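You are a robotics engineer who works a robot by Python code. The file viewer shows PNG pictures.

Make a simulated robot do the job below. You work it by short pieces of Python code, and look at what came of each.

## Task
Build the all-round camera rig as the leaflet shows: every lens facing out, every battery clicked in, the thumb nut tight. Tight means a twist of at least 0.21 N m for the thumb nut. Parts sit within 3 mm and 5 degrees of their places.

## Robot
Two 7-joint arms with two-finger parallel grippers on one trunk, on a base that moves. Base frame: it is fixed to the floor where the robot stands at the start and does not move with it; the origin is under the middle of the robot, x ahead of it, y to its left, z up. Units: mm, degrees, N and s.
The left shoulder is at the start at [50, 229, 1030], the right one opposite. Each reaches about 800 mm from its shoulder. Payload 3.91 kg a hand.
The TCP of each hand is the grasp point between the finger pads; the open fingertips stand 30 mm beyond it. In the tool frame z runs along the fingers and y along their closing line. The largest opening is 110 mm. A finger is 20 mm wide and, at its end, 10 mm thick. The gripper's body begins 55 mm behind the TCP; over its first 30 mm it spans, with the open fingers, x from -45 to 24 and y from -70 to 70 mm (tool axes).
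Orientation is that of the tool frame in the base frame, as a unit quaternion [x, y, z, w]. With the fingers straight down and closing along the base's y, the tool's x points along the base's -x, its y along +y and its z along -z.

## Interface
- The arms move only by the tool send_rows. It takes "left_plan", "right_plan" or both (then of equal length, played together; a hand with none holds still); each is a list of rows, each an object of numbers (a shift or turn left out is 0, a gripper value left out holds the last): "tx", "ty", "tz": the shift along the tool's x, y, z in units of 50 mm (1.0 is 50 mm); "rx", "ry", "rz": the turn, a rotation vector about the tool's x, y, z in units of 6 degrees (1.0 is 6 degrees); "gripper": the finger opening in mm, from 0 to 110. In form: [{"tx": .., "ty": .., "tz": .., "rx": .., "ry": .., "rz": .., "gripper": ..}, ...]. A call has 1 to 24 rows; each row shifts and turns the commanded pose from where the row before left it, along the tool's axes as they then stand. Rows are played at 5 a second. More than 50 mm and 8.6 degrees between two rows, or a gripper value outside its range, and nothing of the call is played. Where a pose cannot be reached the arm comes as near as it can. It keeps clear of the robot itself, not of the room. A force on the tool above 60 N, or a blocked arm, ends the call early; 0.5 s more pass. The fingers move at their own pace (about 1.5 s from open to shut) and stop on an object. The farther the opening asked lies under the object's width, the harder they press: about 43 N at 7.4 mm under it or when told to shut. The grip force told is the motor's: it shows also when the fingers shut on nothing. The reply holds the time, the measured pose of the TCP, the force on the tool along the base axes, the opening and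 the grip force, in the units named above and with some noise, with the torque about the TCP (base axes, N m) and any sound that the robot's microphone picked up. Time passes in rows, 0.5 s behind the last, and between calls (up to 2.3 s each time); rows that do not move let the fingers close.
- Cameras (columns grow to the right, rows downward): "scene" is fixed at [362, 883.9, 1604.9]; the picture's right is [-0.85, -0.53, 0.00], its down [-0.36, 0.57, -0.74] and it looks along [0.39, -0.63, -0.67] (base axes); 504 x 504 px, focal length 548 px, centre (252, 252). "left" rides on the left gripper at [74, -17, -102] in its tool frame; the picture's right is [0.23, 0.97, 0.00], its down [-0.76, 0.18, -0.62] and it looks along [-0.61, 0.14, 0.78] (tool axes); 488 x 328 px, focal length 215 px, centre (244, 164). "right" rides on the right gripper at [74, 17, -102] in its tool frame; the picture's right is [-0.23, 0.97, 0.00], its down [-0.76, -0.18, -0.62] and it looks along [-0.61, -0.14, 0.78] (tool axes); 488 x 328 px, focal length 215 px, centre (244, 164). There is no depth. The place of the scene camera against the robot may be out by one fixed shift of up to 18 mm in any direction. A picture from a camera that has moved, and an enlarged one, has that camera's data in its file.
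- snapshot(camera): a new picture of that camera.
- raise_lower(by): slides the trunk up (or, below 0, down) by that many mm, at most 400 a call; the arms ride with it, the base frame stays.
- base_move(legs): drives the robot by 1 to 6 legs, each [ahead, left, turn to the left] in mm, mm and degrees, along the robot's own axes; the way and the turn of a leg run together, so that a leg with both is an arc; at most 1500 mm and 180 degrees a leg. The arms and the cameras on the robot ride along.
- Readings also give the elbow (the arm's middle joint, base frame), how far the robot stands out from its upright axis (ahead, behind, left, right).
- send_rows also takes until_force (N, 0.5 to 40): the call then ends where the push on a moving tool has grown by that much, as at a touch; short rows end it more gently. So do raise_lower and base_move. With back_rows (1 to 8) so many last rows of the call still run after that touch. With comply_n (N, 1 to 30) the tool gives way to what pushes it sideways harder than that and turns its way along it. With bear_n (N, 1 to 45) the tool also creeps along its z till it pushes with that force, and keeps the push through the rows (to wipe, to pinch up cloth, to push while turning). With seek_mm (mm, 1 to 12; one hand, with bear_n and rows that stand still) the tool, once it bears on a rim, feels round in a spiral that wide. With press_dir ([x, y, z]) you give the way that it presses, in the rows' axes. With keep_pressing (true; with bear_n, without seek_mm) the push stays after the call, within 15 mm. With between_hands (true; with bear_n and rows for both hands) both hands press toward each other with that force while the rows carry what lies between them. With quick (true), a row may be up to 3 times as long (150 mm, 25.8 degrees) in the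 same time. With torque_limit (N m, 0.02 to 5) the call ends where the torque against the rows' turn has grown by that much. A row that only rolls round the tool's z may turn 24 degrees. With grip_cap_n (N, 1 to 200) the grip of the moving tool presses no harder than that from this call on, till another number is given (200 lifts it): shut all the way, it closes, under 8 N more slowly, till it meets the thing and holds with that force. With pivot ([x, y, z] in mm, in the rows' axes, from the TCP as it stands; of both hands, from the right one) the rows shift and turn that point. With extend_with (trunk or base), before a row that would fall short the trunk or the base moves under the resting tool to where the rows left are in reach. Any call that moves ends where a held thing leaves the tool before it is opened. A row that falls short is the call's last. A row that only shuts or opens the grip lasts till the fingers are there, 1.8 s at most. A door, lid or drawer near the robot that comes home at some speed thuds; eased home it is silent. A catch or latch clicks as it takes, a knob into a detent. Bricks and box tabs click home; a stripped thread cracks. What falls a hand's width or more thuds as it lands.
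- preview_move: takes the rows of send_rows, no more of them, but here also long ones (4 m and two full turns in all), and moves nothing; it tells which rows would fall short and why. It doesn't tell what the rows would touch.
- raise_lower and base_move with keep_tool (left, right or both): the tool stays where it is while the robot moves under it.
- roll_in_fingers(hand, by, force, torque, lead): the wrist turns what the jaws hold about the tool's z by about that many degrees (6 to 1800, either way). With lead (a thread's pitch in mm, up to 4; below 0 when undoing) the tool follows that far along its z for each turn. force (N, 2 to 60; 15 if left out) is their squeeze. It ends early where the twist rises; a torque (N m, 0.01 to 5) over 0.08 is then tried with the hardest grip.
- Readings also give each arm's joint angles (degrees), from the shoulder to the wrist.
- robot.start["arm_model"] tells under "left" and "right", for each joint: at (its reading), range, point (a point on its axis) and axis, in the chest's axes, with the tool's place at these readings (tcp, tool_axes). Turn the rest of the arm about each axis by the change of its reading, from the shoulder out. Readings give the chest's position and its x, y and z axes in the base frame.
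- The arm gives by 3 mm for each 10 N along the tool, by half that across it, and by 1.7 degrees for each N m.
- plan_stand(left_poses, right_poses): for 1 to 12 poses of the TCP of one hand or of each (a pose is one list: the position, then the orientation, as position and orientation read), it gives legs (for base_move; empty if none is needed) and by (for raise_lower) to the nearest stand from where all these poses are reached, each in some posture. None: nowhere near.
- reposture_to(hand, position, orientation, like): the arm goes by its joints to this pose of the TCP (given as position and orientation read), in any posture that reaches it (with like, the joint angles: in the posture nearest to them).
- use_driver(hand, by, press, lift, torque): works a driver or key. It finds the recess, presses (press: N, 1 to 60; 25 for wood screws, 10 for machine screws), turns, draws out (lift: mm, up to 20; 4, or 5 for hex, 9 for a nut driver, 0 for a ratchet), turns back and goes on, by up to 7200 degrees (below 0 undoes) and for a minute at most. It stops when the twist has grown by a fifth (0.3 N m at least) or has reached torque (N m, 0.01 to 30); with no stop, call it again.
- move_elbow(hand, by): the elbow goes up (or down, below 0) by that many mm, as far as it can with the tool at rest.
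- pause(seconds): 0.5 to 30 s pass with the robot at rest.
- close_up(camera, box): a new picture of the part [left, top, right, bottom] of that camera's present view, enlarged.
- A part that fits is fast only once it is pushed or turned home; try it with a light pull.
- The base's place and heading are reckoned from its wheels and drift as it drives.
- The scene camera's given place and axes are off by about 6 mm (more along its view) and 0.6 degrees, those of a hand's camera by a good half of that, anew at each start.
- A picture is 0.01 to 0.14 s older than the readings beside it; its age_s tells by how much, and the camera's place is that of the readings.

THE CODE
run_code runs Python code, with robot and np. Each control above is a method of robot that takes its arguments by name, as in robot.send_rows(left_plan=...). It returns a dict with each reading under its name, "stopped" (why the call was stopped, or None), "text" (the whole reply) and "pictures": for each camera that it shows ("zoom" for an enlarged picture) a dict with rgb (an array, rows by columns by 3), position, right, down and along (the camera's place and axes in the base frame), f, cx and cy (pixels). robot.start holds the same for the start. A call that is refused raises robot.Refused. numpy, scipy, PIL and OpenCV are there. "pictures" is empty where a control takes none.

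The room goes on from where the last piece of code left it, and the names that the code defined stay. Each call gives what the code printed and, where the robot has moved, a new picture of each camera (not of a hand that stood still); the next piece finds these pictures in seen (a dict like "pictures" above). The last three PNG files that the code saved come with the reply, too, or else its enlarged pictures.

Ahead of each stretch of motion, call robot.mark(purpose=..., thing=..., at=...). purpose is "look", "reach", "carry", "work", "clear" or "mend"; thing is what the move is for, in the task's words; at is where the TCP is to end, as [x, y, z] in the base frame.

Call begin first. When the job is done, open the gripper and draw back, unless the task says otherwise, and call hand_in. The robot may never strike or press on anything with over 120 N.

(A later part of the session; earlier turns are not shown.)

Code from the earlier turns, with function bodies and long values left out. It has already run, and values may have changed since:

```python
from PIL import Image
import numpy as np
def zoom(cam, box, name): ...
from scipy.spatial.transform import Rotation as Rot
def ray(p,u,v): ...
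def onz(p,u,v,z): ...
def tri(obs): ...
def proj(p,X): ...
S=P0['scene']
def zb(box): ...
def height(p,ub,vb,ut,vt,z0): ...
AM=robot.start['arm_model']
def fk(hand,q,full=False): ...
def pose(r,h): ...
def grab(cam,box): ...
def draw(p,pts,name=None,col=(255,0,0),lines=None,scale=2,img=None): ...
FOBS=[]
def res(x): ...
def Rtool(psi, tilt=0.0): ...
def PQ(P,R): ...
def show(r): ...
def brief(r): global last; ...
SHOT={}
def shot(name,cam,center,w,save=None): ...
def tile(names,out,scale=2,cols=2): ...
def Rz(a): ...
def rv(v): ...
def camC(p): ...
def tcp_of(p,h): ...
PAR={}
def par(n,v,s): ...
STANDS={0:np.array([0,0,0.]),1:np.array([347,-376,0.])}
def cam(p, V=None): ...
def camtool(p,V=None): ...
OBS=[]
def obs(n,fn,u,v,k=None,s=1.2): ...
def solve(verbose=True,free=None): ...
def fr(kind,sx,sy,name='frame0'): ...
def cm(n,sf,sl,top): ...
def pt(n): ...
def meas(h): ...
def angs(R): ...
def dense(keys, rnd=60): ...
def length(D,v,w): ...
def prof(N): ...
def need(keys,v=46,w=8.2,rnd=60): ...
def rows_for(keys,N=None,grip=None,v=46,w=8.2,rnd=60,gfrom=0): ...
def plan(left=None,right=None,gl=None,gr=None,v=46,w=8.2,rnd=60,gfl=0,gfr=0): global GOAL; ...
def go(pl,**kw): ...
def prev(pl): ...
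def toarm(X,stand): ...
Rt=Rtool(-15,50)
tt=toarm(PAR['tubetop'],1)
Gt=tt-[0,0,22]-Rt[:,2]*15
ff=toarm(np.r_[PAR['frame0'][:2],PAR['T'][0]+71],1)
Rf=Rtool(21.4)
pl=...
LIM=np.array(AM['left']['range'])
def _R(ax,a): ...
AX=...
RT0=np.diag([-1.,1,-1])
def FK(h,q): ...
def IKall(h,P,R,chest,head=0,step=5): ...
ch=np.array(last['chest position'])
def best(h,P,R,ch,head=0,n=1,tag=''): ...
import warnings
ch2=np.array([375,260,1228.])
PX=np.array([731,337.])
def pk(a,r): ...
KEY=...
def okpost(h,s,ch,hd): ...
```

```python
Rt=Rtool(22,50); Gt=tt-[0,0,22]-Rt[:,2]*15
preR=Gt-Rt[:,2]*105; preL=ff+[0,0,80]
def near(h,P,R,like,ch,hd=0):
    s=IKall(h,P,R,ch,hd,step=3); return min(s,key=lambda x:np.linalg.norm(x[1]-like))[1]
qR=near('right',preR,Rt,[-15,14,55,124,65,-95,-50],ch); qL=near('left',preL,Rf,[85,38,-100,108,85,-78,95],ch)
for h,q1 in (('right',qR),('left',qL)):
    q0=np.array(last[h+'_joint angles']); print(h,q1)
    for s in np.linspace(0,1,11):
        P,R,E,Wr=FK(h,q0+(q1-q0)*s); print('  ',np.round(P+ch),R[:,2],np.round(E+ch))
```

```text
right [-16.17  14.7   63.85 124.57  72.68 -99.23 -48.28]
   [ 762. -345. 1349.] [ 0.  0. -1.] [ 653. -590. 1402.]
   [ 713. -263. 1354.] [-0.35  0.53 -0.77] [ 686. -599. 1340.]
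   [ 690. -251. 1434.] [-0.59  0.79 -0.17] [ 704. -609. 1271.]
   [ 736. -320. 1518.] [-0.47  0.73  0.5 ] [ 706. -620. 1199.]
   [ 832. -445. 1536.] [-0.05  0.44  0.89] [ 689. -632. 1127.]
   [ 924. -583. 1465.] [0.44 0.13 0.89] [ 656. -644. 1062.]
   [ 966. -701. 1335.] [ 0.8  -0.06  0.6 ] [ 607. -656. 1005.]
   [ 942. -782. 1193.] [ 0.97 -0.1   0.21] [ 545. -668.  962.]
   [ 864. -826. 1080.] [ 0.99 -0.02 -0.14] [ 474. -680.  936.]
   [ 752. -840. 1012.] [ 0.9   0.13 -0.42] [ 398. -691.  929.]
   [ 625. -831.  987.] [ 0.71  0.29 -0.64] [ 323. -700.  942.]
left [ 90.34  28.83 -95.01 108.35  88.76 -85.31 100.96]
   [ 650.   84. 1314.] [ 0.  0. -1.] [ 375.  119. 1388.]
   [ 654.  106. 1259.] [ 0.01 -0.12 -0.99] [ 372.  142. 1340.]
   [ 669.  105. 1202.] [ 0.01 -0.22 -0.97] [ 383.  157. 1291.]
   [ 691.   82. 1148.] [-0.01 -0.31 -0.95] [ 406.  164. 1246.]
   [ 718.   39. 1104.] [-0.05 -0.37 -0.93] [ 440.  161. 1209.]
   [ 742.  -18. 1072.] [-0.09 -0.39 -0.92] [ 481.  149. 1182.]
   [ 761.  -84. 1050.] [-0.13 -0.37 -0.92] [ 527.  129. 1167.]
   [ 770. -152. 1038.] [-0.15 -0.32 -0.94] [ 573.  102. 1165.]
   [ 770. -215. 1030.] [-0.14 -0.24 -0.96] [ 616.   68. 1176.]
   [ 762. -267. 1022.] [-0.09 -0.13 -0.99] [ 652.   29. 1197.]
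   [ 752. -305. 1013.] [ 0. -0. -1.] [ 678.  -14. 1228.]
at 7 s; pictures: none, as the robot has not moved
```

```python
R1=Rtool(22,42); P1=Gt-Rt[:,2]*105+[15,0,70]
q1=near('right',P1,R1,[-10,20,55,124,70,-95,-50],ch); print(P1,q1)
P2=ff+[-40,10,215]; q2=near('left',P2,Rf,[95,40,-100,112,90,-85,95],ch); print(P2,q2)
q0=np.array(last['left_joint angles']); print([np.round(FK('left',q0+(q2-q0)*s)[0]+ch).tolist() for s in np.linspace(0,1,9)])
def repost(h,P,R,q):
    try:
        r=brief(robot.reposture_to(hand=h,position=[float(x) for x in P],orientation=[float(x) for x in Rot.from_matrix(R).as_quat()],like=[float(x) for x in q]))
        return r
    except robot.Refused as e: print('refused',e)
robot.mark(purpose='reach',thing='tube',at=Gt.tolist())
r=repost('right',P1,R1,q1)
```

```text
[ 640.13 -831.12 1057.17] [ -11.35   30.01   61.34  128.07   74.3  -108.73  -29.91]
[ 711.83 -294.63 1147.65] [109.04  31.8  -89.78 114.17 108.98 -92.67 104.25]
[[650.0, 84.0, 1314.0], [651.0, 98.0, 1260.0], [670.0, 78.0, 1208.0], [700.0, 30.0, 1172.0], [728.0, -39.0, 1154.0], [744.0, -118.0, 1152.0], [743.0, -194.0, 1155.0], [729.0, -256.0, 1155.0], [712.0, -295.0, 1148.0]]
t 13.4 stopped: None
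  left [649.2, 83.8, 1315.3] F [-1.1, -0.9, 0.4] T [-0.01, 0.03, -0.02] op 110.1 ff 0.1 q [14.9, 120.5, 10.2, 95.6, 124.2, -110.6, 10.6]
  right [640.3, -832.0, 1057.1] F [-0.4, -0.3, 0.6] T [0.0, -0.01, 0.01] op 109.9 ff 0.1 q [-46.3, 44.3, 66.0, 127.8, 89.3, -77.0, -25.8]
   {'robot x, y, heading': [348.7, -377.2, 0.0], 'chest position': [346.4, -375.4, 1228.8]} {}
at 13 s; pictures: scene, right
```

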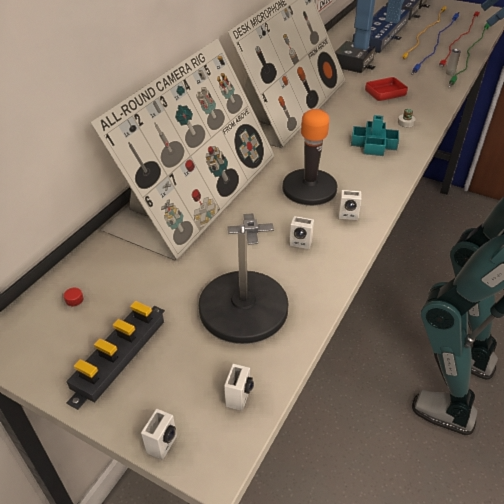

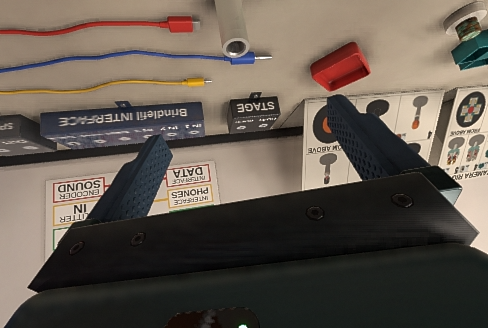

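```python
STAND=1
_shot=shot
def shot(name,cam,center,w):
    p=_shot(name,cam,center,w); p['stand']=STAND; p['t']=last['t']; return p
def shotX(name,c,X,w):
    # enlarged picture around a world point
    p=robot.snapshot(camera=c)['pictures'][c]; p.update(cam=c,stand=STAND,t=None)
    return shot(name,c,proj(cam(p),X),w)
shot('r2_tube','right',(233,30),90)
robot.mark(purpose='reach',thing='frame',at=ff.tolist())
r=repost('left',P2,Rf,q2)
shotX('l2_frame','left',np.r_[PAR['frame0'][:2],900],150)
tile(['r2_tube','l2_frame'],'z1.png')
```

```text
t 16.9 stopped: None
  left [712.8, -294.0, 1148.6] F [-0.4, -0.7, 0.5] T [0.0, 0.0, 0.01] op 110.1 ff 0.0 q [107.1, 31.6, -87.9, 113.9, 108.0, -94.3, 105.0]
  right [640.2, -831.9, 1057.1] F [0.6, 0.2, 1.2] T [0.02, 0.02, 0.01] op 109.9 ff 0.0 q [-46.7, 44.5, 66.2, 127.9, 89.5, -76.7, -25.7]
   {'robot x, y, heading': [348.7, -377.2, 0.0], 'chest position': [346.6, -376.1, 1228.0]} {}
at 17 s; pictures: scene, left, z1.png
```

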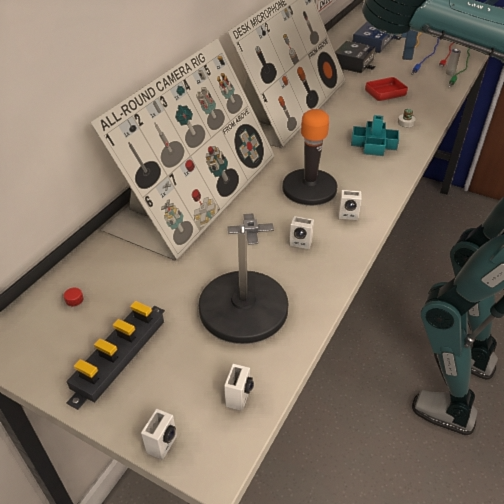

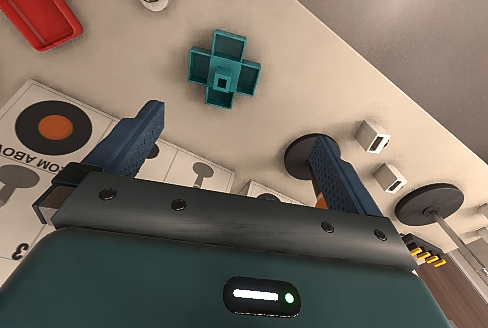

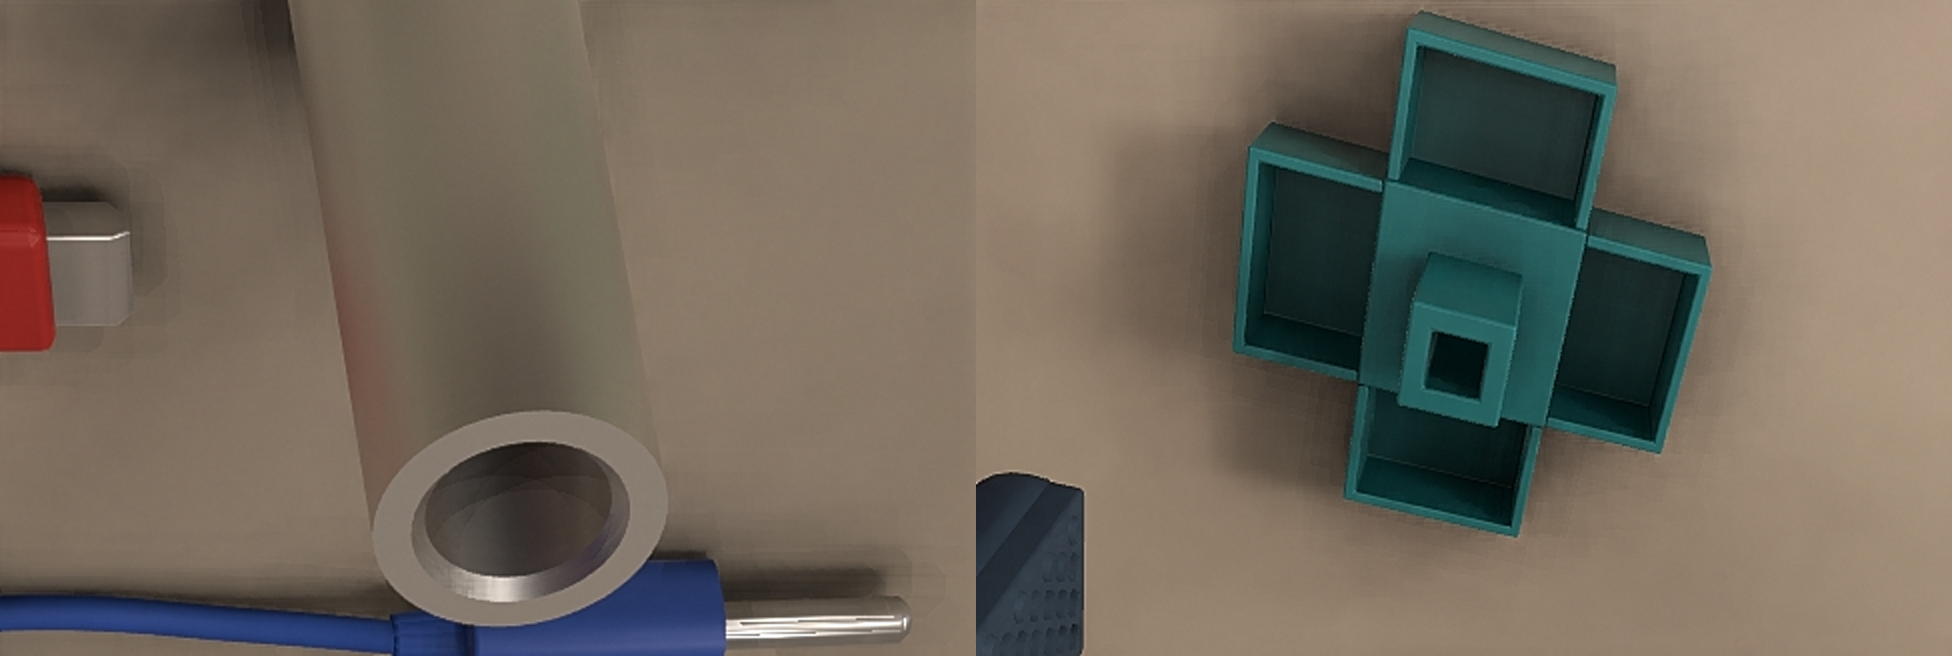

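```python
obs('r2_tube',pt('tubetop'),520,519,0)
for kind,sx,sy,u,v in [('X',-1,-1,1408,29),('X',-1,1,1616,85),('Xb',-1,-1,1421,10),('Xb',-1,1,1616,65),('Y',-1,1,1712,267),('Y',1,1,1661,454),('X',1,1,1518,537),('X',1,-1,1344,497),('Y',1,-1,1234,351),('Y',-1,-1,1250,146),('Yb',-1,-1,1273,121),('Yb',-1,1,1705,237),('col',-1,-1,1413,301),('col',-1,1,1515,326),('col',1,1,1498,427),('col',1,-1,1398,404)]:
    obs('l2_frame',fr(kind,sx,sy),u,v,1)
def posenoise():
    for n,p in SHOT.items():
        k='e_%s_%s'%(p['cam'],p.get('t'))
        if p['cam']!='scene' and k not in PAR and any(o[0]==n for o in OBS): par(k,[0]*6,[.4]*3+[.06]*3)
posenoise()
shot('l2_AB','left',(380,157),110); shot('l2_post','left',(440,235),96)
solve()
tile(['l2_AB','l2_post'],'z1.png')
for q in [(376,540),(664,492),(413,535),(628,503),(426,527),(611,497)]: print(onz(cam(SHOT['r2_tube']),q[0]/2,q[1]/2,PAR['tubetop'][2])-PAR['tubetop'])
```

```text
m_left [ 3.31 -0.14 -4.62 -0.05 -0.06 -0.23] +- [0.57 0.37 0.84 0.09 0.13 0.1 ]
m_right [-4.47  0.89  3.47  0.08  0.2   0.42] +- [0.5  0.43 0.77 0.11 0.12 0.11]
m_scene [ 4.1  -3.92 -4.07  0.74 -0.02  0.2 ] +- [4.79 2.81 2.9  0.09 0.14 0.29]
fing [ 9.64  0.35 29.93] +- [0.13 0.29 0.3 ]
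s1 [ 3.09 -0.09  0.14] +- [2.45 1.94 0.28]
T [860.2] +- [1.17]
frame0 [ 754.16 -305.36   21.47] +- [2.41 1.31 0.3 ]
fdim [24.26 56.71 29.11 11.52 71.39] +- [0.1  0.13 0.32 0.09 0.38]
cdim [13.29 20.35 55.89] +- [0.15 0.15 0.43]
camA [685.74  -3.53 115.8 ] +- [1.76 1.05 0.64]
camB [728.93 129.06 107.38] +- [1.89 1.16 0.79]
camC [640.16 495.32 196.11] +- [2.9  1.65 0.64]
camD [691.34 618.27 187.91] +- [3.44 1.99 0.75]
tubetop [ 714.36 -803.75  929.08] +- [4.45 1.37 0.88]
studtop [ 731.72  337.36 1055.72] +- [2.43 1.29 1.25]
hub [839.17 145.36 874.8 ] +- [2.17 1.53 1.64]
e_right_7.0 [ 0.11  0.01  0.34 -0.02 -0.01  0.01] +- [0.39 0.39 0.43 0.06 0.06 0.06]
e_left_7.0 [-0.18 -0.02 -0.28  0.02  0.02 -0.  ] +- [0.39 0.39 0.41 0.06 0.06 0.06]
e_right_0.0 [-0.03  0.   -0.05  0.    0.01 -0.01] +- [0.4  0.4  0.4  0.06 0.06 0.06]
e_right_13.4 [-0.19  0.16 -0.17  0.01  0.01  0.01] +- [0.41 0.41 0.4  0.06 0.06 0.06]
e_left_16.9 [ 0.29 -0.15  0.2  -0.02 -0.03  0.  ] +- [0.39 0.37 0.4  0.06 0.06 0.06]
rms 0.5326968426621591 worst [(np.int64(55), 's_CD', array([1.72, 1.36])), (np.int64(29), 'l1_frame', array([-1.65,  0.5 ])), (np.int64(1), 's_frame', array([-0.22,  1.56])), (np.int64(16), 'r1_frame', array([-0.65, -1.54])), (np.int64(53), 's_CD', array([-0.64, -1.53])), (np.int64(2), 's_frame', array([0.31, 1.28]))]
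[  3.2  -13.27   0.  ]
[-3.64 13.15  0.  ]
[ 2.47 -9.85  0.  ]
[-2.15 10.    0.  ]
[ 1.41 -8.76  0.  ]
[-2.87  8.19  0.  ]
at 17 s; pictures: z1.png
```

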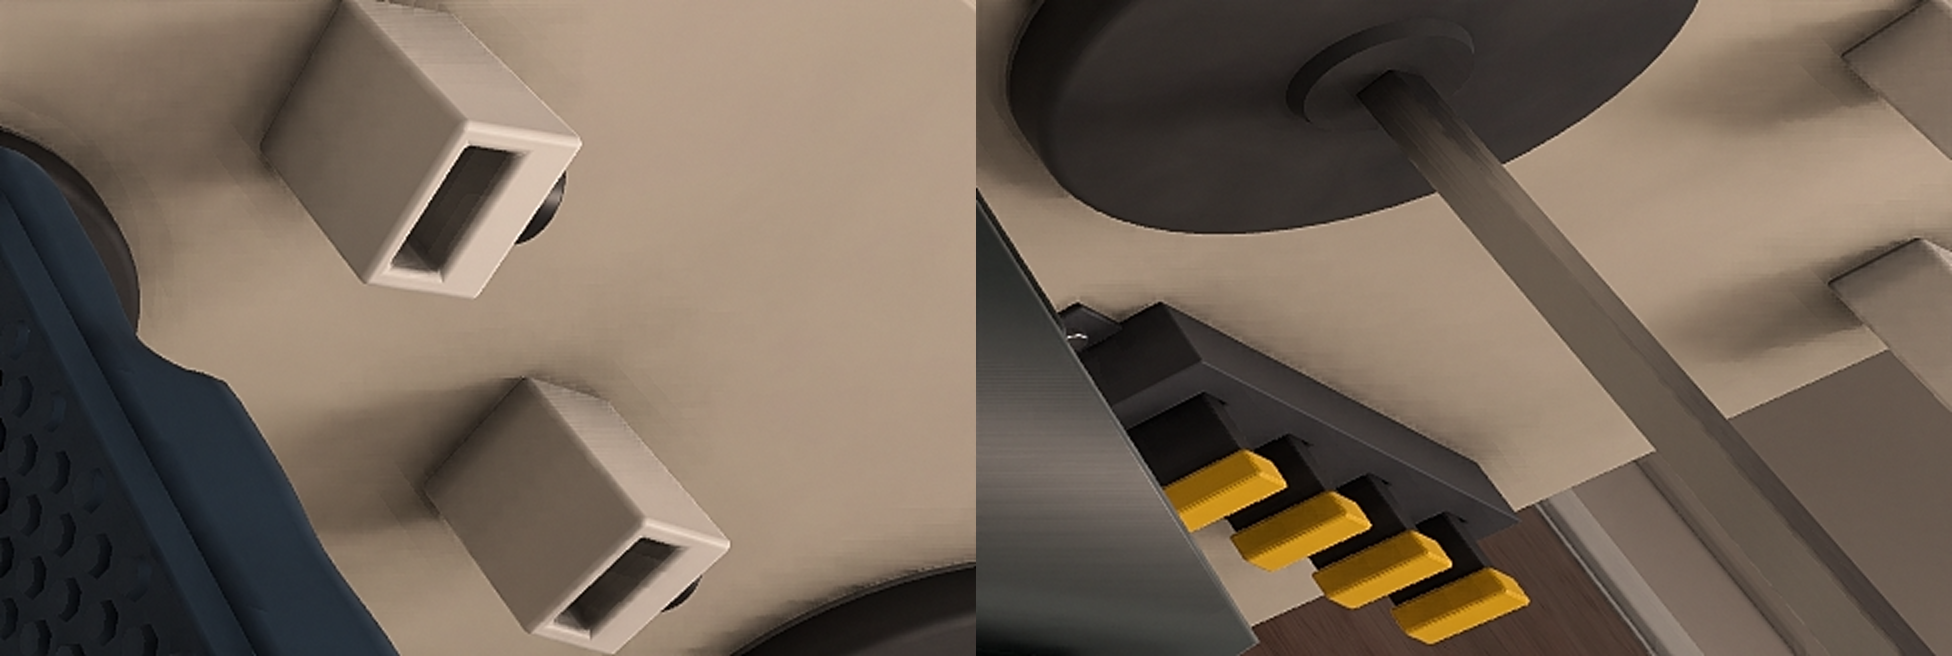

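```python
for n,sf,sl,top,u,v in [('A',-1,1,1,465,120),('A',1,1,1,583,141),('A',1,-1,1,475,300),('A',-1,-1,1,364,283),('A',-1,-1,0,260,147),('B',-1,1,1,642,521),('B',1,1,1,732,544),('B',-1,-1,1,529,631),('B',-1,1,0,527,376),('B',-1,-1,0,423,487)]: obs('l2_AB',cm(n,sf,sl,top),u,v,0,s=2)
solve(False); print(PAR['T'],PAR['m_left'],PAR['m_right'],PAR['s1'])
tt=toarm(PAR['tubetop'],1); Gt=tt-[0,0,24]-Rt[:,2]*14
ff=toarm(np.r_[PAR['frame0'][:2],PAR['T'][0]+71.4],1); yawf=PAR['frame0'][2]-PAR['s1'][2]; Rf=Rtool(yawf); Gf=ff+[0,0,3]
print(Gt,Gf,yawf)
pl=plan(right=[(Gt-Rt[:,2]*70,Rt),(Gt,Rt)],left=[(Gf+[0,0,80],Rf),(Gf,Rf)],gl=48,gr=55,v=36,rnd=40)
prev(pl)
```

```text
[859.58] [ 3.47 -0.49 -4.81 -0.13 -0.08 -0.29] [-4.31  0.79  3.28  0.03  0.17  0.4 ] [ 3.76 -0.26  0.13]
[ 700.54 -808.37  913.72] [ 751.41 -305.86  933.98] 21.363677732494306
9 rows: every row is in reach
at 17 s; pictures: scene
```

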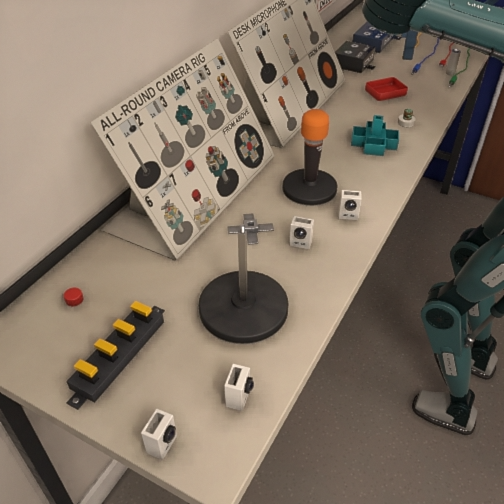

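```python
robot.mark(purpose='reach',thing='tube and frame',at=Gt.tolist())
pl=plan(right=[(Gt-Rt[:,2]*85,Rt),(Gt-Rt[:,2]*48,Rt)],left=[(Gf+[0,0,100],Rf),(Gf+[0,0,48],Rf)],gl=48,gr=55,v=36,rnd=40)
r=go(pl)
shotX('r3_tube','right',PAR['tubetop']-[0,0,28],190); shotX('l3_frame','left',np.r_[PAR['frame0'][:2],900],260)
def circ(c,r,n=36): return [np.array(c)+[r*np.cos(a),r*np.sin(a),0] for a in np.linspace(0,2*np.pi,n+1)]
def poly(P,close=False):
    P=list(P); P=P+[P[0]] if close else P
    return list(zip(P[:-1],P[1:]))
def frame_lines(name='frame0'):
    g=lambda k,a,b: fr(k,a,b,name)(PAR)
    o=poly([g('X',1,1),g('in',1,1),g('Y',1,1),g('Y',-1,1),g('in',-1,1),g('X',-1,1),g('X',-1,-1),g('in',-1,-1),g('Y',-1,-1),g('Y',1,-1),g('in',1,-1),g('X',1,-1)],True)
    return o+poly([g('col',1,1),g('col',-1,1),g('col',-1,-1),g('col',1,-1)],True)
tp=PAR['tubetop']
a=draw(cam(SHOT['r3_tube']),[],lines=poly(circ(tp,13.6))+poly(circ([tp[0],tp[1],PAR['T'][0]],13.6)))
b=draw(cam(SHOT['l3_frame']),[],lines=frame_lines())
tile([a,b],'z1.png',scale=1)
```

```text
t 18.7 stopped: None
  left [751.2, -306.2, 980.0] F [-0.5, 0.2, -0.4] T [0.03, 0.0, 0.01] op 47.7 ff 0.1 q [89.6, 28.1, -100.5, 107.7, 86.4, -79.7, 101.2]
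  right [665.6, -822.2, 946.0] F [0.1, -0.6, -0.3] T [-0.01, 0.0, 0.0] op 54.1 ff 0.1 q [-40.0, 33.5, 44.7, 119.2, 81.1, -60.1, -42.1]
   {"left joints allow a turn about the tool's z of": [270.0, -70.0], "right joints allow a turn about the tool's z of": [220.0, -130.0], 'robot x, y, heading': [348.7, -377.2, 0.0], 'chest position': [347.0, -374.6, 1230.8]} {}
  err left [-0.36 -0.03 -2.1 ] [-0.25 -0.05 -0.06] angs [21.3  -0.05 -0.25]
  err right [-0.93  0.52  0.89] [-0.15  0.   -0.17] angs [21.83 49.94 -0.14]
at 19 s; pictures: scene, right, left, z1.png
```

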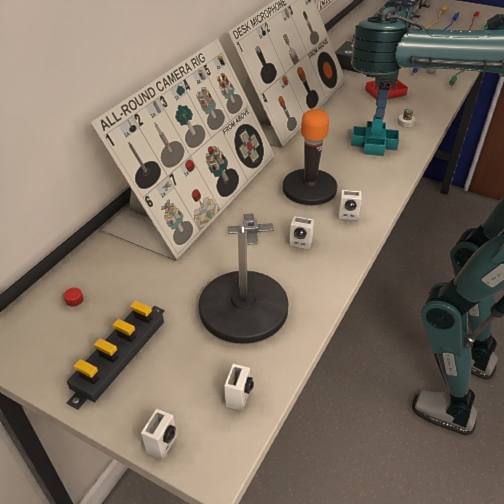

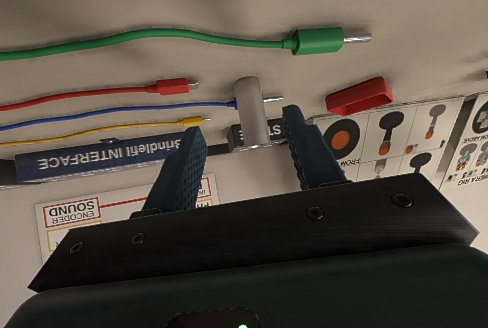

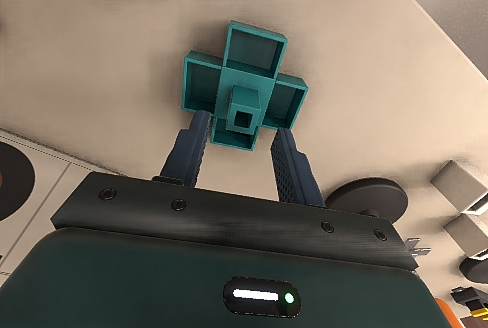

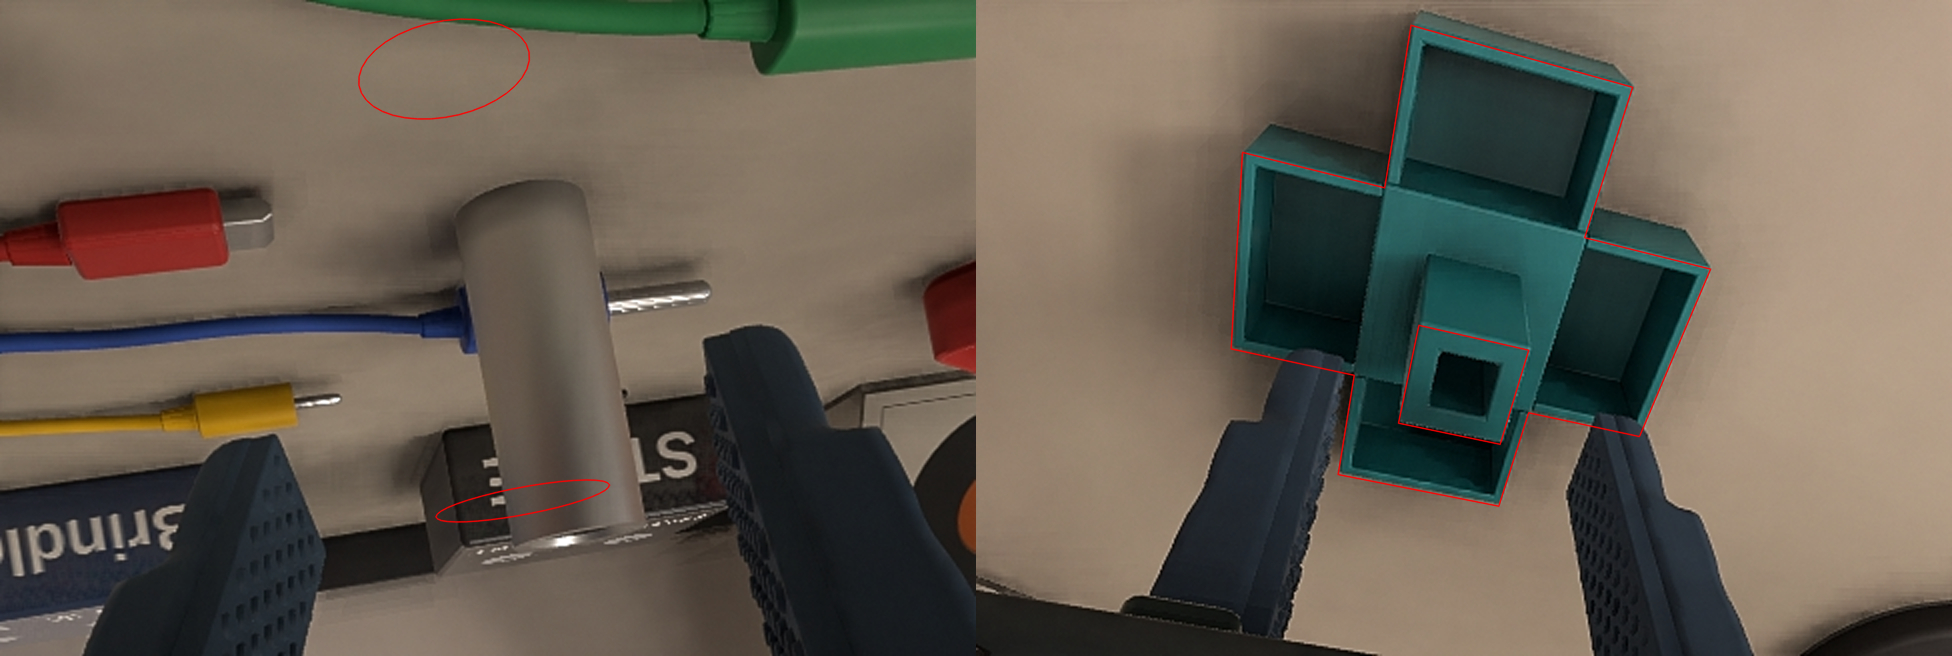

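```python
c3=cam(SHOT['r3_tube']);c2=cam(SHOT['r2_tube']);c1=cam(SHOT['r1_tube']);cs=cam(SHOT['s_tube']); T=PAR['T'][0]
print('r3 bottom edges',onz(c3,456/2,213/2,T),onz(c3,585/2,197/2,T),'red tip',onz(c3,272/2,222/2,T+5),'blue tip',onz(c3,710/2,290/2,T+8))
print('r2 red tip',onz(c2,130/2,280/2,T+5),'blue tip',onz(c2,910/2,620/2,T+8))
print('r1 bottom edges',onz(c1,560/2,(906-656)/2,T),onz(c1,660/2,(1043-656)/2,T),'red tip',onz(c1,618/2,(1207-656)/2,T+5))
print('s bottom edges',onz(cs,156,283,T),onz(cs,214,289,T),'red tip',onz(cs,128,243,T+5))
print(tri([(c3,577/2,535/2),(c2,260,259)]), tri([(c1,357/2,(1065-656)/2),(c2,260,259)]))
print(last['text'])
```

```text
r3 bottom edges [ 766.31 -792.48  859.58] [ 763.39 -765.31  859.58] red tip [ 752.94 -830.92  864.58] blue tip [ 804.33 -720.54  867.58]
r2 red tip [ 756.29 -832.06  864.58] blue tip [ 807.21 -720.51  867.58]
r1 bottom edges [ 701.64 -800.93  859.58] [ 729.18 -800.21  859.58] red tip [ 755.61 -830.03  864.58]
s bottom edges [ 728.96 -802.94  859.58] [ 701.53 -811.41  859.58] red tip [ 753.85 -830.81  864.58]
(array([ 704.48, -803.28,  936.7 ]), array([3.6, 3.6])) (array([ 715.26, -803.66,  928.56]), array([0.17, 0.17]))
t: 18.7
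left_position: [751.2, -306.2, 980.0]
left_orientation: [-0.185, 0.983, -0.002, 0.0]
left_wrist_force: [-0.5, 0.2, -0.4]
left_ft_torque: [0.03, 0.0, 0.01]
left_opening: 47.7
left_finger_force: 0.1
left_joint angles: [89.6, 28.1, -100.5, 107.7, 86.4, -79.7, 101.2]
left_elbow: [678.5, -17.2, 1223.7]
right_position: [665.6, -822.2, 946.0]
right_orientation: [-0.172, 0.89, 0.078, 0.415]
right_wrist_force: [0.1, -0.6, -0.3]
right_ft_torque: [-0.01, 0.0, 0.0]
right_opening: 54.1
right_finger_force: 0.1
right_joint angles: [-40.0, 33.5, 44.7, 119.2, 81.1, -60.1, -42.1]
right_elbow: [245.4, -788.2, 1027.8]
left joints allow a turn about the tool's z of: [270.0, -70.0]
right joints allow a turn about the tool's z of: [220.0, -130.0]
trunk travel left (down, up): [-448.0, 55.0]
robot x, y, heading: [348.7, -377.2, 0.0]
stands out: [452.0, 295.0, 418.0, 554.0]
chest position: [347.0, -374.6, 1230.8]
chest axes: [[1.0, -0.0012, 0.0001], [0.0012, 1.0, 0.0], [-0.0001, 0.0, 1.0]]
at 19 s; pictures: none, as the robot has not moved
```

```python
Fp=onz(c3,520/2-.25,182.5/2-.25,T); d=Fp[:2]-c3['position'][:2]; d/=np.linalg.norm(d)
tb=np.r_[Fp[:2]+d*13.6,T]; print(Fp,tb)
a=draw(c3,[],lines=poly(circ(tb+[0,0,69.3],13.6))+poly(circ(tb,13.6)))
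for kind,sx,sy,u,v in [('X',-1,-1,1411,27),('X',-1,1,1632,87),('Xb',-1,-1,1420,10),('Y',-1,1,1710,268),('X',1,1,1499,506),('X',1,-1,1339,474),('Y',1,-1,1231,348),('Y',-1,-1,1242,152),('Yb',-1,-1,1271,124),('Yb',-1,1,1689,231),('col',-1,-1,1419,325),('col',-1,1,1530,349),('col',1,1,1503,444),('col',1,-1,1399,423)]:
    obs('l3_frame',fr(kind,sx,sy),u,v,1)
def fobs(n,side,xs,u,v,k,op=None):
    p=SHOT[n]; u=(u-976*(k%2))/2-.25; v=(v-656*(k//2))/2-.25
    FOBS.append((p['cam'],side,xs,op or p['read'][p['cam']+'_opening'],(u-p['cx'])/p['f'],(v-p['cy'])/p['f']))
posenoise(); solve(False); print(PAR['T'],PAR['m_left'],PAR['m_right'],PAR['s1'],PAR['fdim'])
tt=toarm(tb+[0,0,69.3],1); Gt=tt-[0,0,24]-Rt[:,2]*14
ff=toarm(np.r_[PAR['frame0'][:2],PAR['T'][0]+71.4],1); yawf=PAR['frame0'][2]-PAR['s1'][2]; Rf=Rtool(yawf); Gf=ff+[0,0,3]
print(Gt,Gf,yawf)
Image.fromarray(a).save('z1.png')
pl=plan(right=[(Gt-Rt[:,2]*40,Rt),(Gt,Rt)],left=[(Gf,Rf)],v=24,rnd=30)
prev(pl)
```

```text
[ 754.52 -781.74  859.58] [ 767.43 -777.45  859.58]
[859.58] [ 3.49 -0.5  -4.88 -0.13 -0.08 -0.28] [-4.31  0.79  3.2   0.03  0.19  0.4 ] [ 3.76 -0.26  0.13] [24.28 56.77 29.25 11.55 71.63]
[ 752.79 -782.17  913.88] [ 751.28 -305.84  933.98] 21.368791235556614
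7 rows: every row is in reach
at 19 s; pictures: scene, z1.png
```

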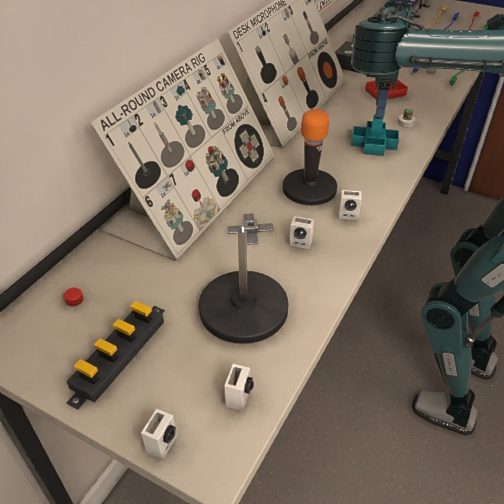

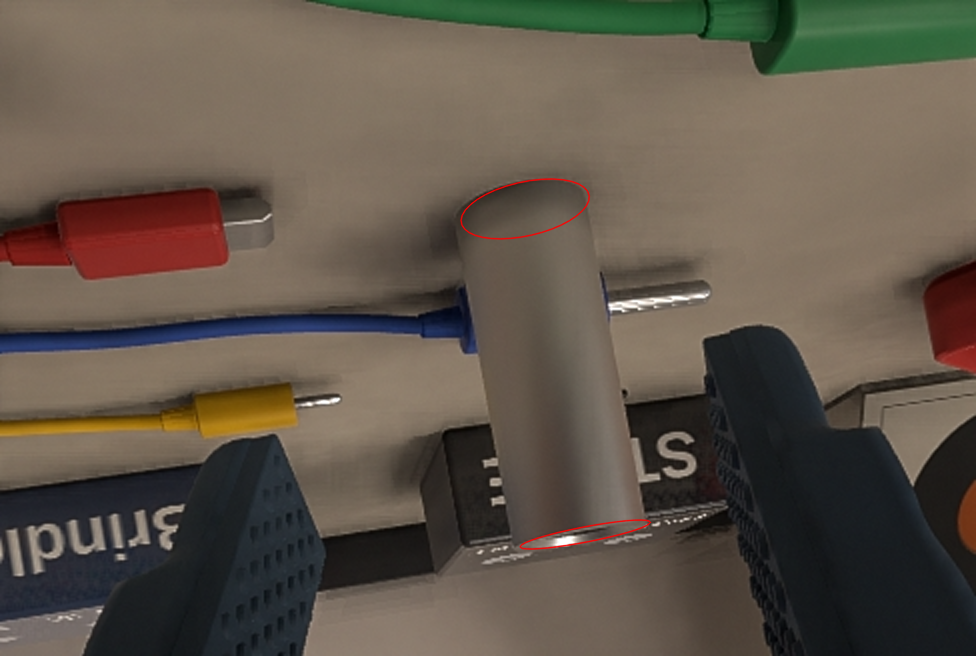

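```python
tb=tb-Rt[:,1]*0.7; tt=toarm(tb+[0,0,69.3],1); Gt=tt-[0,0,24]-Rt[:,2]*14
robot.mark(purpose='reach',thing='tube and frame',at=Gt.tolist())
r=go(plan(right=[(Gt-Rt[:,2]*40,Rt),(Gt,Rt)],left=[(Gf,Rf)],v=24,rnd=30))
shotX('r4_tube','right',tb+[0,0,35],260); shotX('l4_frame','left',np.r_[PAR['frame0'][:2],895],300)
a=draw(cam(SHOT['r4_tube']),[],lines=poly(circ(tb+[0,0,69.3],13.6))+poly(circ(tb,13.6)))
b=draw(cam(SHOT['l4_frame']),[],lines=frame_lines())
tile([a,b],'z1.png',scale=1)
```

```text
t 20.6 stopped: None
  left [751.6, -306.6, 935.3] F [0.0, -0.6, -1.0] T [0.03, -0.03, 0.01] op 47.7 ff 0.0 q [86.8, 26.5, -105.2, 105.5, 82.3, -74.8, 101.8]
  right [754.4, -782.8, 913.2] F [-0.1, 0.4, 0.4] T [-0.01, 0.02, 0.02] op 54.1 ff 0.0 q [-22.8, 39.6, 23.3, 111.6, 68.2, -53.9, -30.8]
   {"left joints allow a turn about the tool's z of": [270.0, -70.0], "right joints allow a turn about the tool's z of": [330.0, -170.0], 'robot x, y, heading': [348.7, -377.2, 0.0], 'chest position': [347.2, -375.8, 1228.5]} {}
  err left [ 0.23 -0.    1.45] [ 0.05 -0.33 -0.1 ] angs [21.26  0.32 -0.07]
  err right [ 1.43  0.79 -0.74] [ 0.32  0.26 -0.13] angs [21.87 49.88  0.4 ]
at 21 s; pictures: scene, right, left, z1.png
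```

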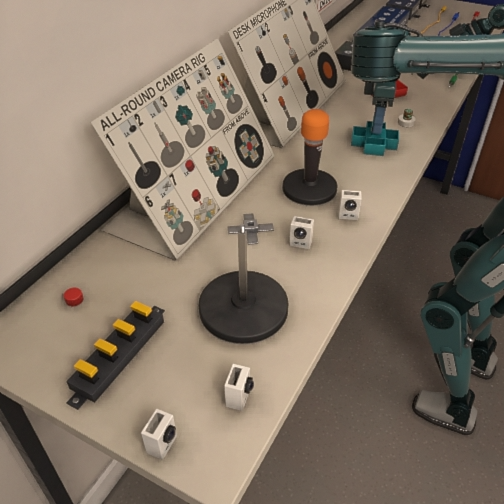

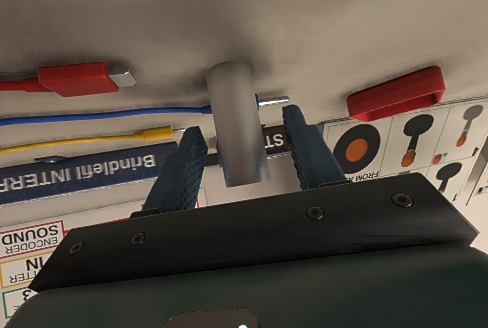

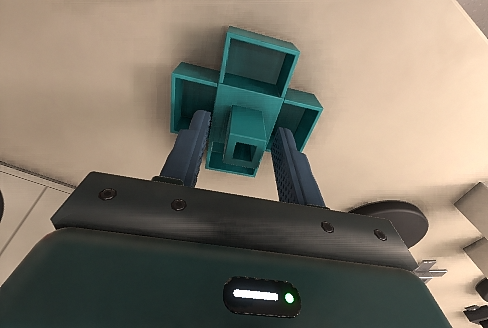

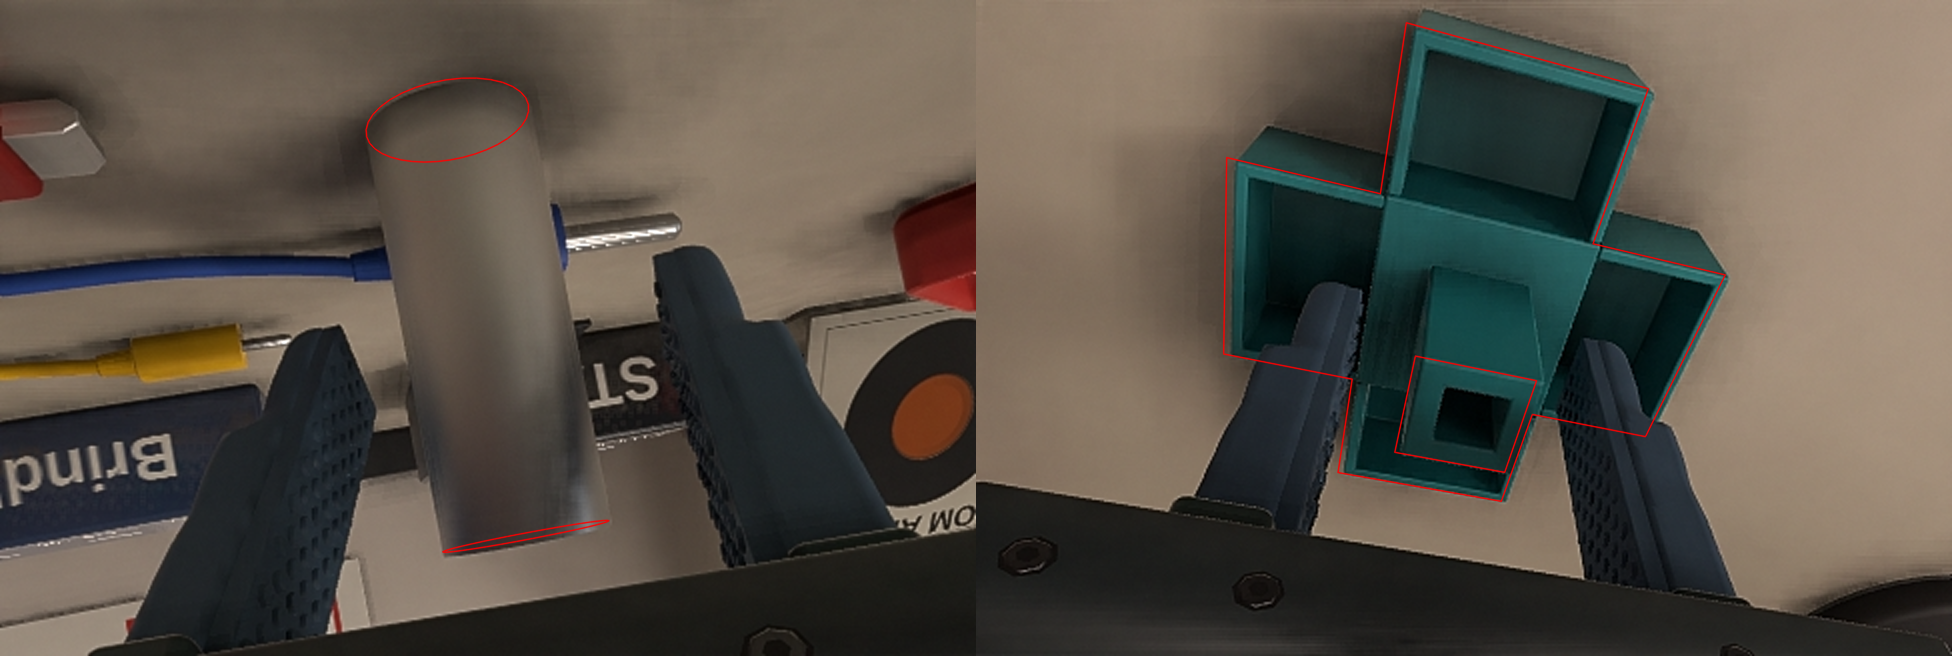

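```python
robot.mark(purpose='reach',thing='tube and frame',at=Gt.tolist())
r=brief(robot.send_rows(left_plan=[dict(gripper=13)],right_plan=[dict(gripper=17)]))
shotX('r5_tube','right',tb+[0,0,35],200); shotX('l5_frame','left',np.r_[PAR['frame0'][:2],895],260)
a=draw(cam(SHOT['r5_tube']),[],lines=poly(circ(tb+[0,0,69.3],13.6))+poly(circ(tb,13.6)))
b=draw(cam(SHOT['l5_frame']),[],lines=frame_lines())
tile([a,b],'z1.png',scale=1)
for h in ('left','right'): print(h,pose(last,h)[0],tcp_of(last['pictures'][h],h)[0],FK(h,last[h+'_joint angles'])[0]+last['chest position'])
```

```text
t 21.3 stopped: None
  left [751.6, -306.5, 935.3] F [0.0, 1.0, 0.2] T [0.08, 0.04, 0.01] op 23.7 ff 43.1 q [86.8, 26.5, -105.2, 105.5, 82.3, -74.8, 101.8]
  right [754.3, -782.8, 913.2] F [0.0, -0.2, 0.3] T [-0.01, 0.0, -0.03] op 27.1 ff 41.5 q [-22.8, 39.6, 23.3, 111.6, 68.2, -53.9, -30.9]
   {"left joints allow a turn about the tool's z of": [270.0, -70.0], "right joints allow a turn about the tool's z of": [330.0, -170.0], 'robot x, y, heading': [348.7, -377.2, 0.0], 'chest position': [347.1, -375.7, 1228.5]} {'left_mean force': [0.09, -0.01, -0.05], 'right_mean force': [0.05, 0.15, 0.14]}
Traceback (most recent call last):
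  File "code28", line 8, in <module>
    for h in ('left','right'): print(h,pose(last,h)[0],tcp_of(last['pictures'][h],h)[0],FK(h,last[h+'_joint angles'])[0]+last['chest position'])
                                                              ~~~~~~~~~~~~~~~~^^^
KeyError: 'left'
at 21 s; pictures: scene, right, left, z1.png
```

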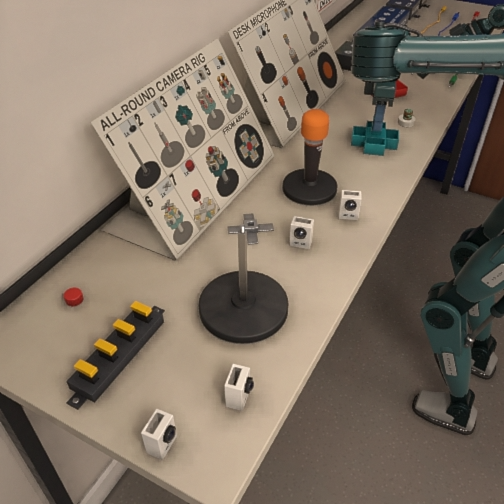

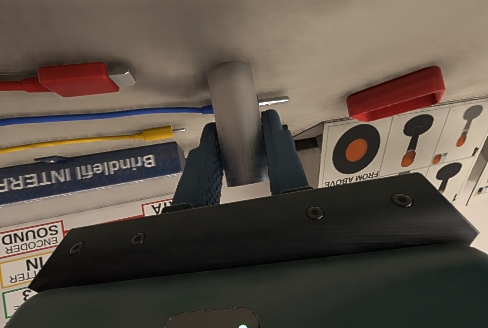

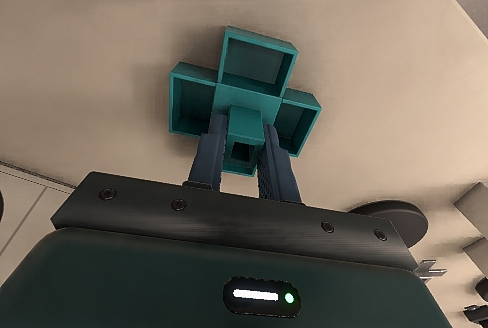

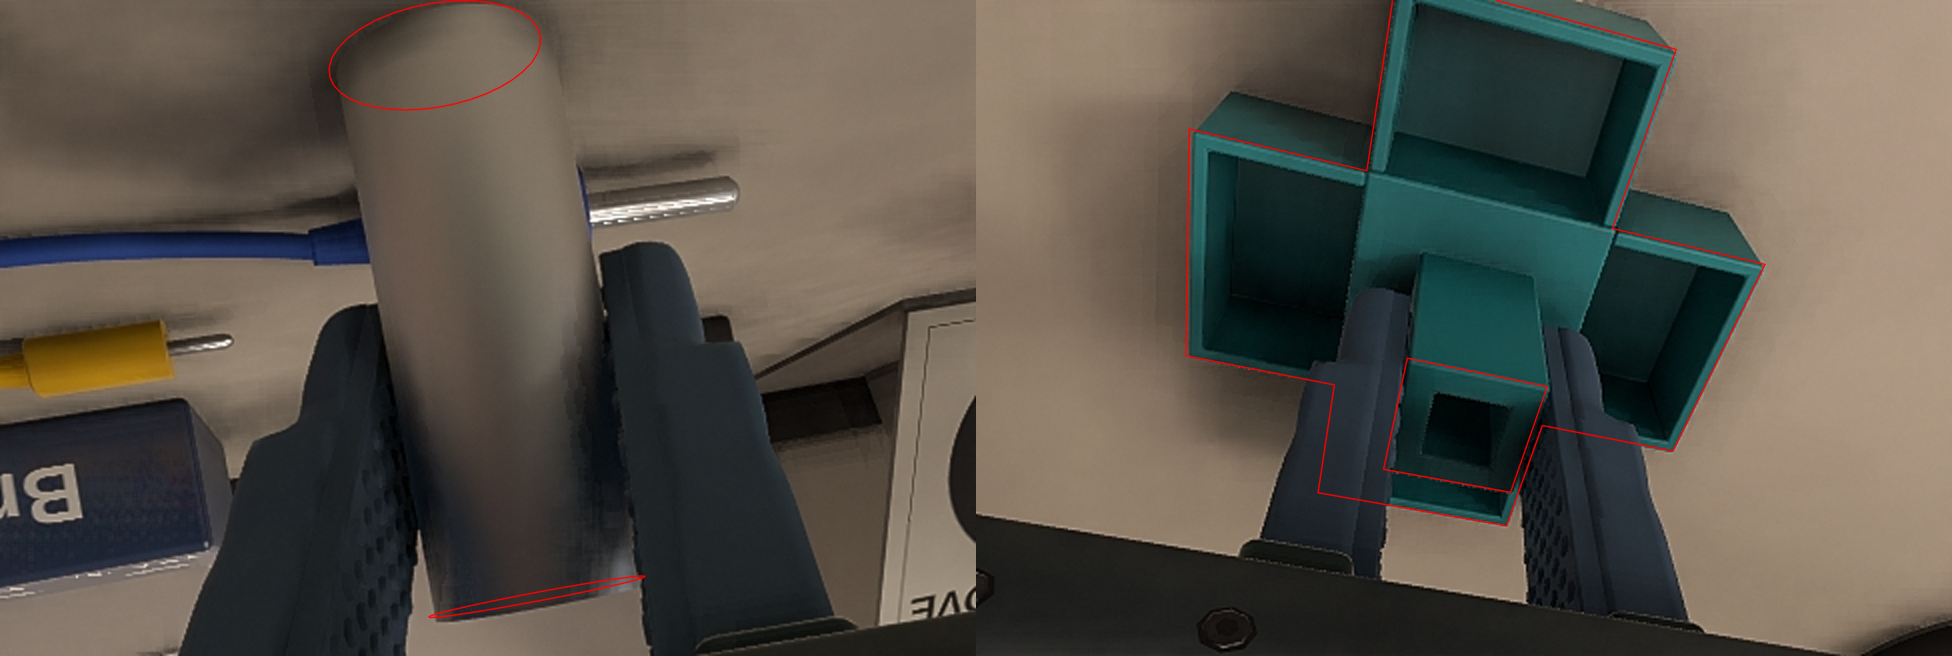

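```python
cb=cam(SHOT['s_bat']); T=PAR['T'][0]
print('nut',onz(cb,84,66,T+20), onz(cb,84,66,T+16),[onz(cb,*q,T+50) for q in [(328,116),(266,184),(200,255),(129,331)]])
cst=cam(SHOT['s_stand']); PX=PAR['studtop'][:2].copy()
print('mic top',[onz(cam(dict(S,cam='scene')),316,112,z) for z in (1020,1040,1060,1080)],onz(cam(dict(S,cam='scene')),309,186,T+15))
for (bx,by,bz,hd) in [(335,335,1228,-10),(320,350,1228,-12)]:
  c=np.array([bx,by,bz],float); print(c,hd)
  for psi in (20,40,60):
    R=Rtool(psi,50)
    for z in (1125,925):
        s=[x for x in IKall('right',np.r_[PX,z]-R[:,2]*14,R,c,hd,step=15) if x[1][5]<0 and x[1][1]<90 and x[0]>4]
        print(psi,z,[(np.round(x[1]).astype(int).tolist(),int(x[2][2])) for x in sorted(s,key=lambda x:x[2][2])][:6])
```

```text
nut [1003.95  485.25  879.58] [1007.48  483.06  875.58] [array([856.67, 464.12, 909.58]), array([853.51, 510.37, 909.58]), array([850.9 , 555.86, 909.58]), array([848.41, 601.45, 909.58])]
mic top [array([ 827.53, -100.4 , 1020.  ]), array([ 811.68,  -66.68, 1040.  ]), array([ 795.83,  -32.95, 1060.  ]), array([ 779.97,    0.77, 1080.  ])] [799.65 -35.08 874.58]
[ 335.  335. 1228.] -10
20 1125 [([58, 4, -61, 128, 24, -107, 54], 1072), ([70, 10, -69, 128, 34, -101, 66], 1130), ([83, 14, -79, 128, 41, -92, 77], 1196), ([97, 15, -89, 128, 47, -83, 87], 1265), ([111, 14, -100, 128, 51, -73, 96], 1332), ([124, 11, -110, 128, 54, -62, 105], 1393)]
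20 925 [([5, 0, -50, 118, -13, -74, 20], 920), ([-4, -8, -42, 118, -16, -70, 6], 922), ([15, 8, -59, 118, -9, -76, 33], 932), ([-12, -18, -36, 118, -19, -66, -7], 940), ([27, 14, -69, 118, -4, -78, 46], 957), ([39, 17, -80, 118, 0, -78, 59], 996)]
40 1125 [([31, -14, -35, 128, 16, -110, 2], 980), ([39, -3, -40, 128, 26, -105, 16], 998), ([48, 6, -48, 128, 35, -98, 28], 1032), ([59, 15, -57, 128, 42, -90, 39], 1081), ([71, 21, -67, 128, 47, -80, 48], 1140), ([85, 25, -80, 128, 51, -70, 58], 1207)]
40 925 [([0, -5, -35, 118, 9, -73, -16], 919), ([8, 5, -43, 118, 12, -70, -2], 922), ([-7, -15, -28, 118, 6, -74, -29], 931), ([17, 14, -52, 118, 15, -67, 11], 940), ([28, 21, -64, 118, 16, -63, 25], 971), ([41, 25, -77, 118, 17, -60, 39], 1013)]
60 1125 [([35, -9, -27, 123, 40, -108, -9], 988), ([42, 2, -34, 123, 49, -99, 0], 1007), ([50, 12, -43, 123, 56, -88, 9], 1041), ([60, 21, -53, 123, 62, -77, 16], 1089), ([72, 27, -66, 123, 67, -64, 22], 1148), ([86, 31, -80, 123, 71, -52, 27], 1213)]
60 925 [([6, -3, -28, 113, 31, -80, -36], 922), ([1, -14, -20, 113, 25, -86, -47], 929), ([13, 7, -37, 113, 37, -73, -25], 930), ([21, 16, -47, 113, 41, -65, -14], 951), ([32, 24, -59, 113, 44, -56, -3], 986), ([44, 29, -74, 113, 44, -48, 8], 1030)]
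[ 320.  350. 1228.] -12
20 1125 [([38, -10, -45, 125, 5, -111, 24], 997), ([48, -1, -52, 125, 16, -108, 38], 1029), ([59, 6, -59, 125, 26, -103, 51], 1075), ([71, 12, -69, 125, 35, -96, 63], 1132), ([83, 15, -79, 125, 42, -88, 73], 1197), ([97, 17, -90, 125, 47, -78, 83], 1265)]
20 925 [([7, 0, -48, 116, -9, -72, 17], 921), ([-2, -9, -40, 116, -12, -70, 3], 923), ([17, 8, -57, 116, -5, -74, 30], 935), ([-9, -19, -34, 116, -15, -67, -10], 939), ([28, 14, -67, 116, -1, -75, 44], 962), ([41, 17, -79, 116, 3, -74, 57], 1001)]
40 1125 [([33, -13, -32, 125, 19, -108, 0], 984), ([40, -3, -39, 125, 29, -102, 13], 1002), ([49, 7, -46, 125, 38, -95, 24], 1035), ([59, 15, -56, 125, 44, -86, 34], 1083), ([72, 22, -67, 125, 49, -76, 44], 1142), ([85, 25, -80, 125, 53, -66, 53], 1207)]
40 925 [([3, -5, -33, 115, 13, -73, -19], 921), ([10, 5, -41, 115, 17, -70, -5], 925), ([-4, -16, -26, 115, 9, -75, -32], 932), ([19, 13, -51, 115, 19, -66, 8], 944), ([30, 20, -62, 115, 21, -61, 21], 975), ([43, 25, -76, 115, 21, -57, 35], 1018)]
60 1125 [([37, -9, -26, 119, 42, -107, -13], 994), ([43, 2, -33, 119, 51, -97, -3], 1011), ([51, 12, -42, 119, 59, -86, 4], 1045), ([60, 21, -53, 119, 65, -75, 10], 1092), ([72, 27, -66, 119, 70, -63, 16], 1149), ([86, 31, -81, 119, 75, -50, 20], 1213)]
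60 925 [([9, -4, -27, 109, 34, -81, -38], 926), ([5, -15, -19, 109, 27, -87, -49], 932), ([15, 6, -36, 109, 40, -73, -28], 934), ([24, 16, -46, 109, 45, -65, -18], 956), ([34, 23, -59, 109, 48, -56, -8], 990), ([46, 28, -73, 109, 50, -46, 2], 1035)]
at 21 s; pictures: none, as the robot has not moved
```

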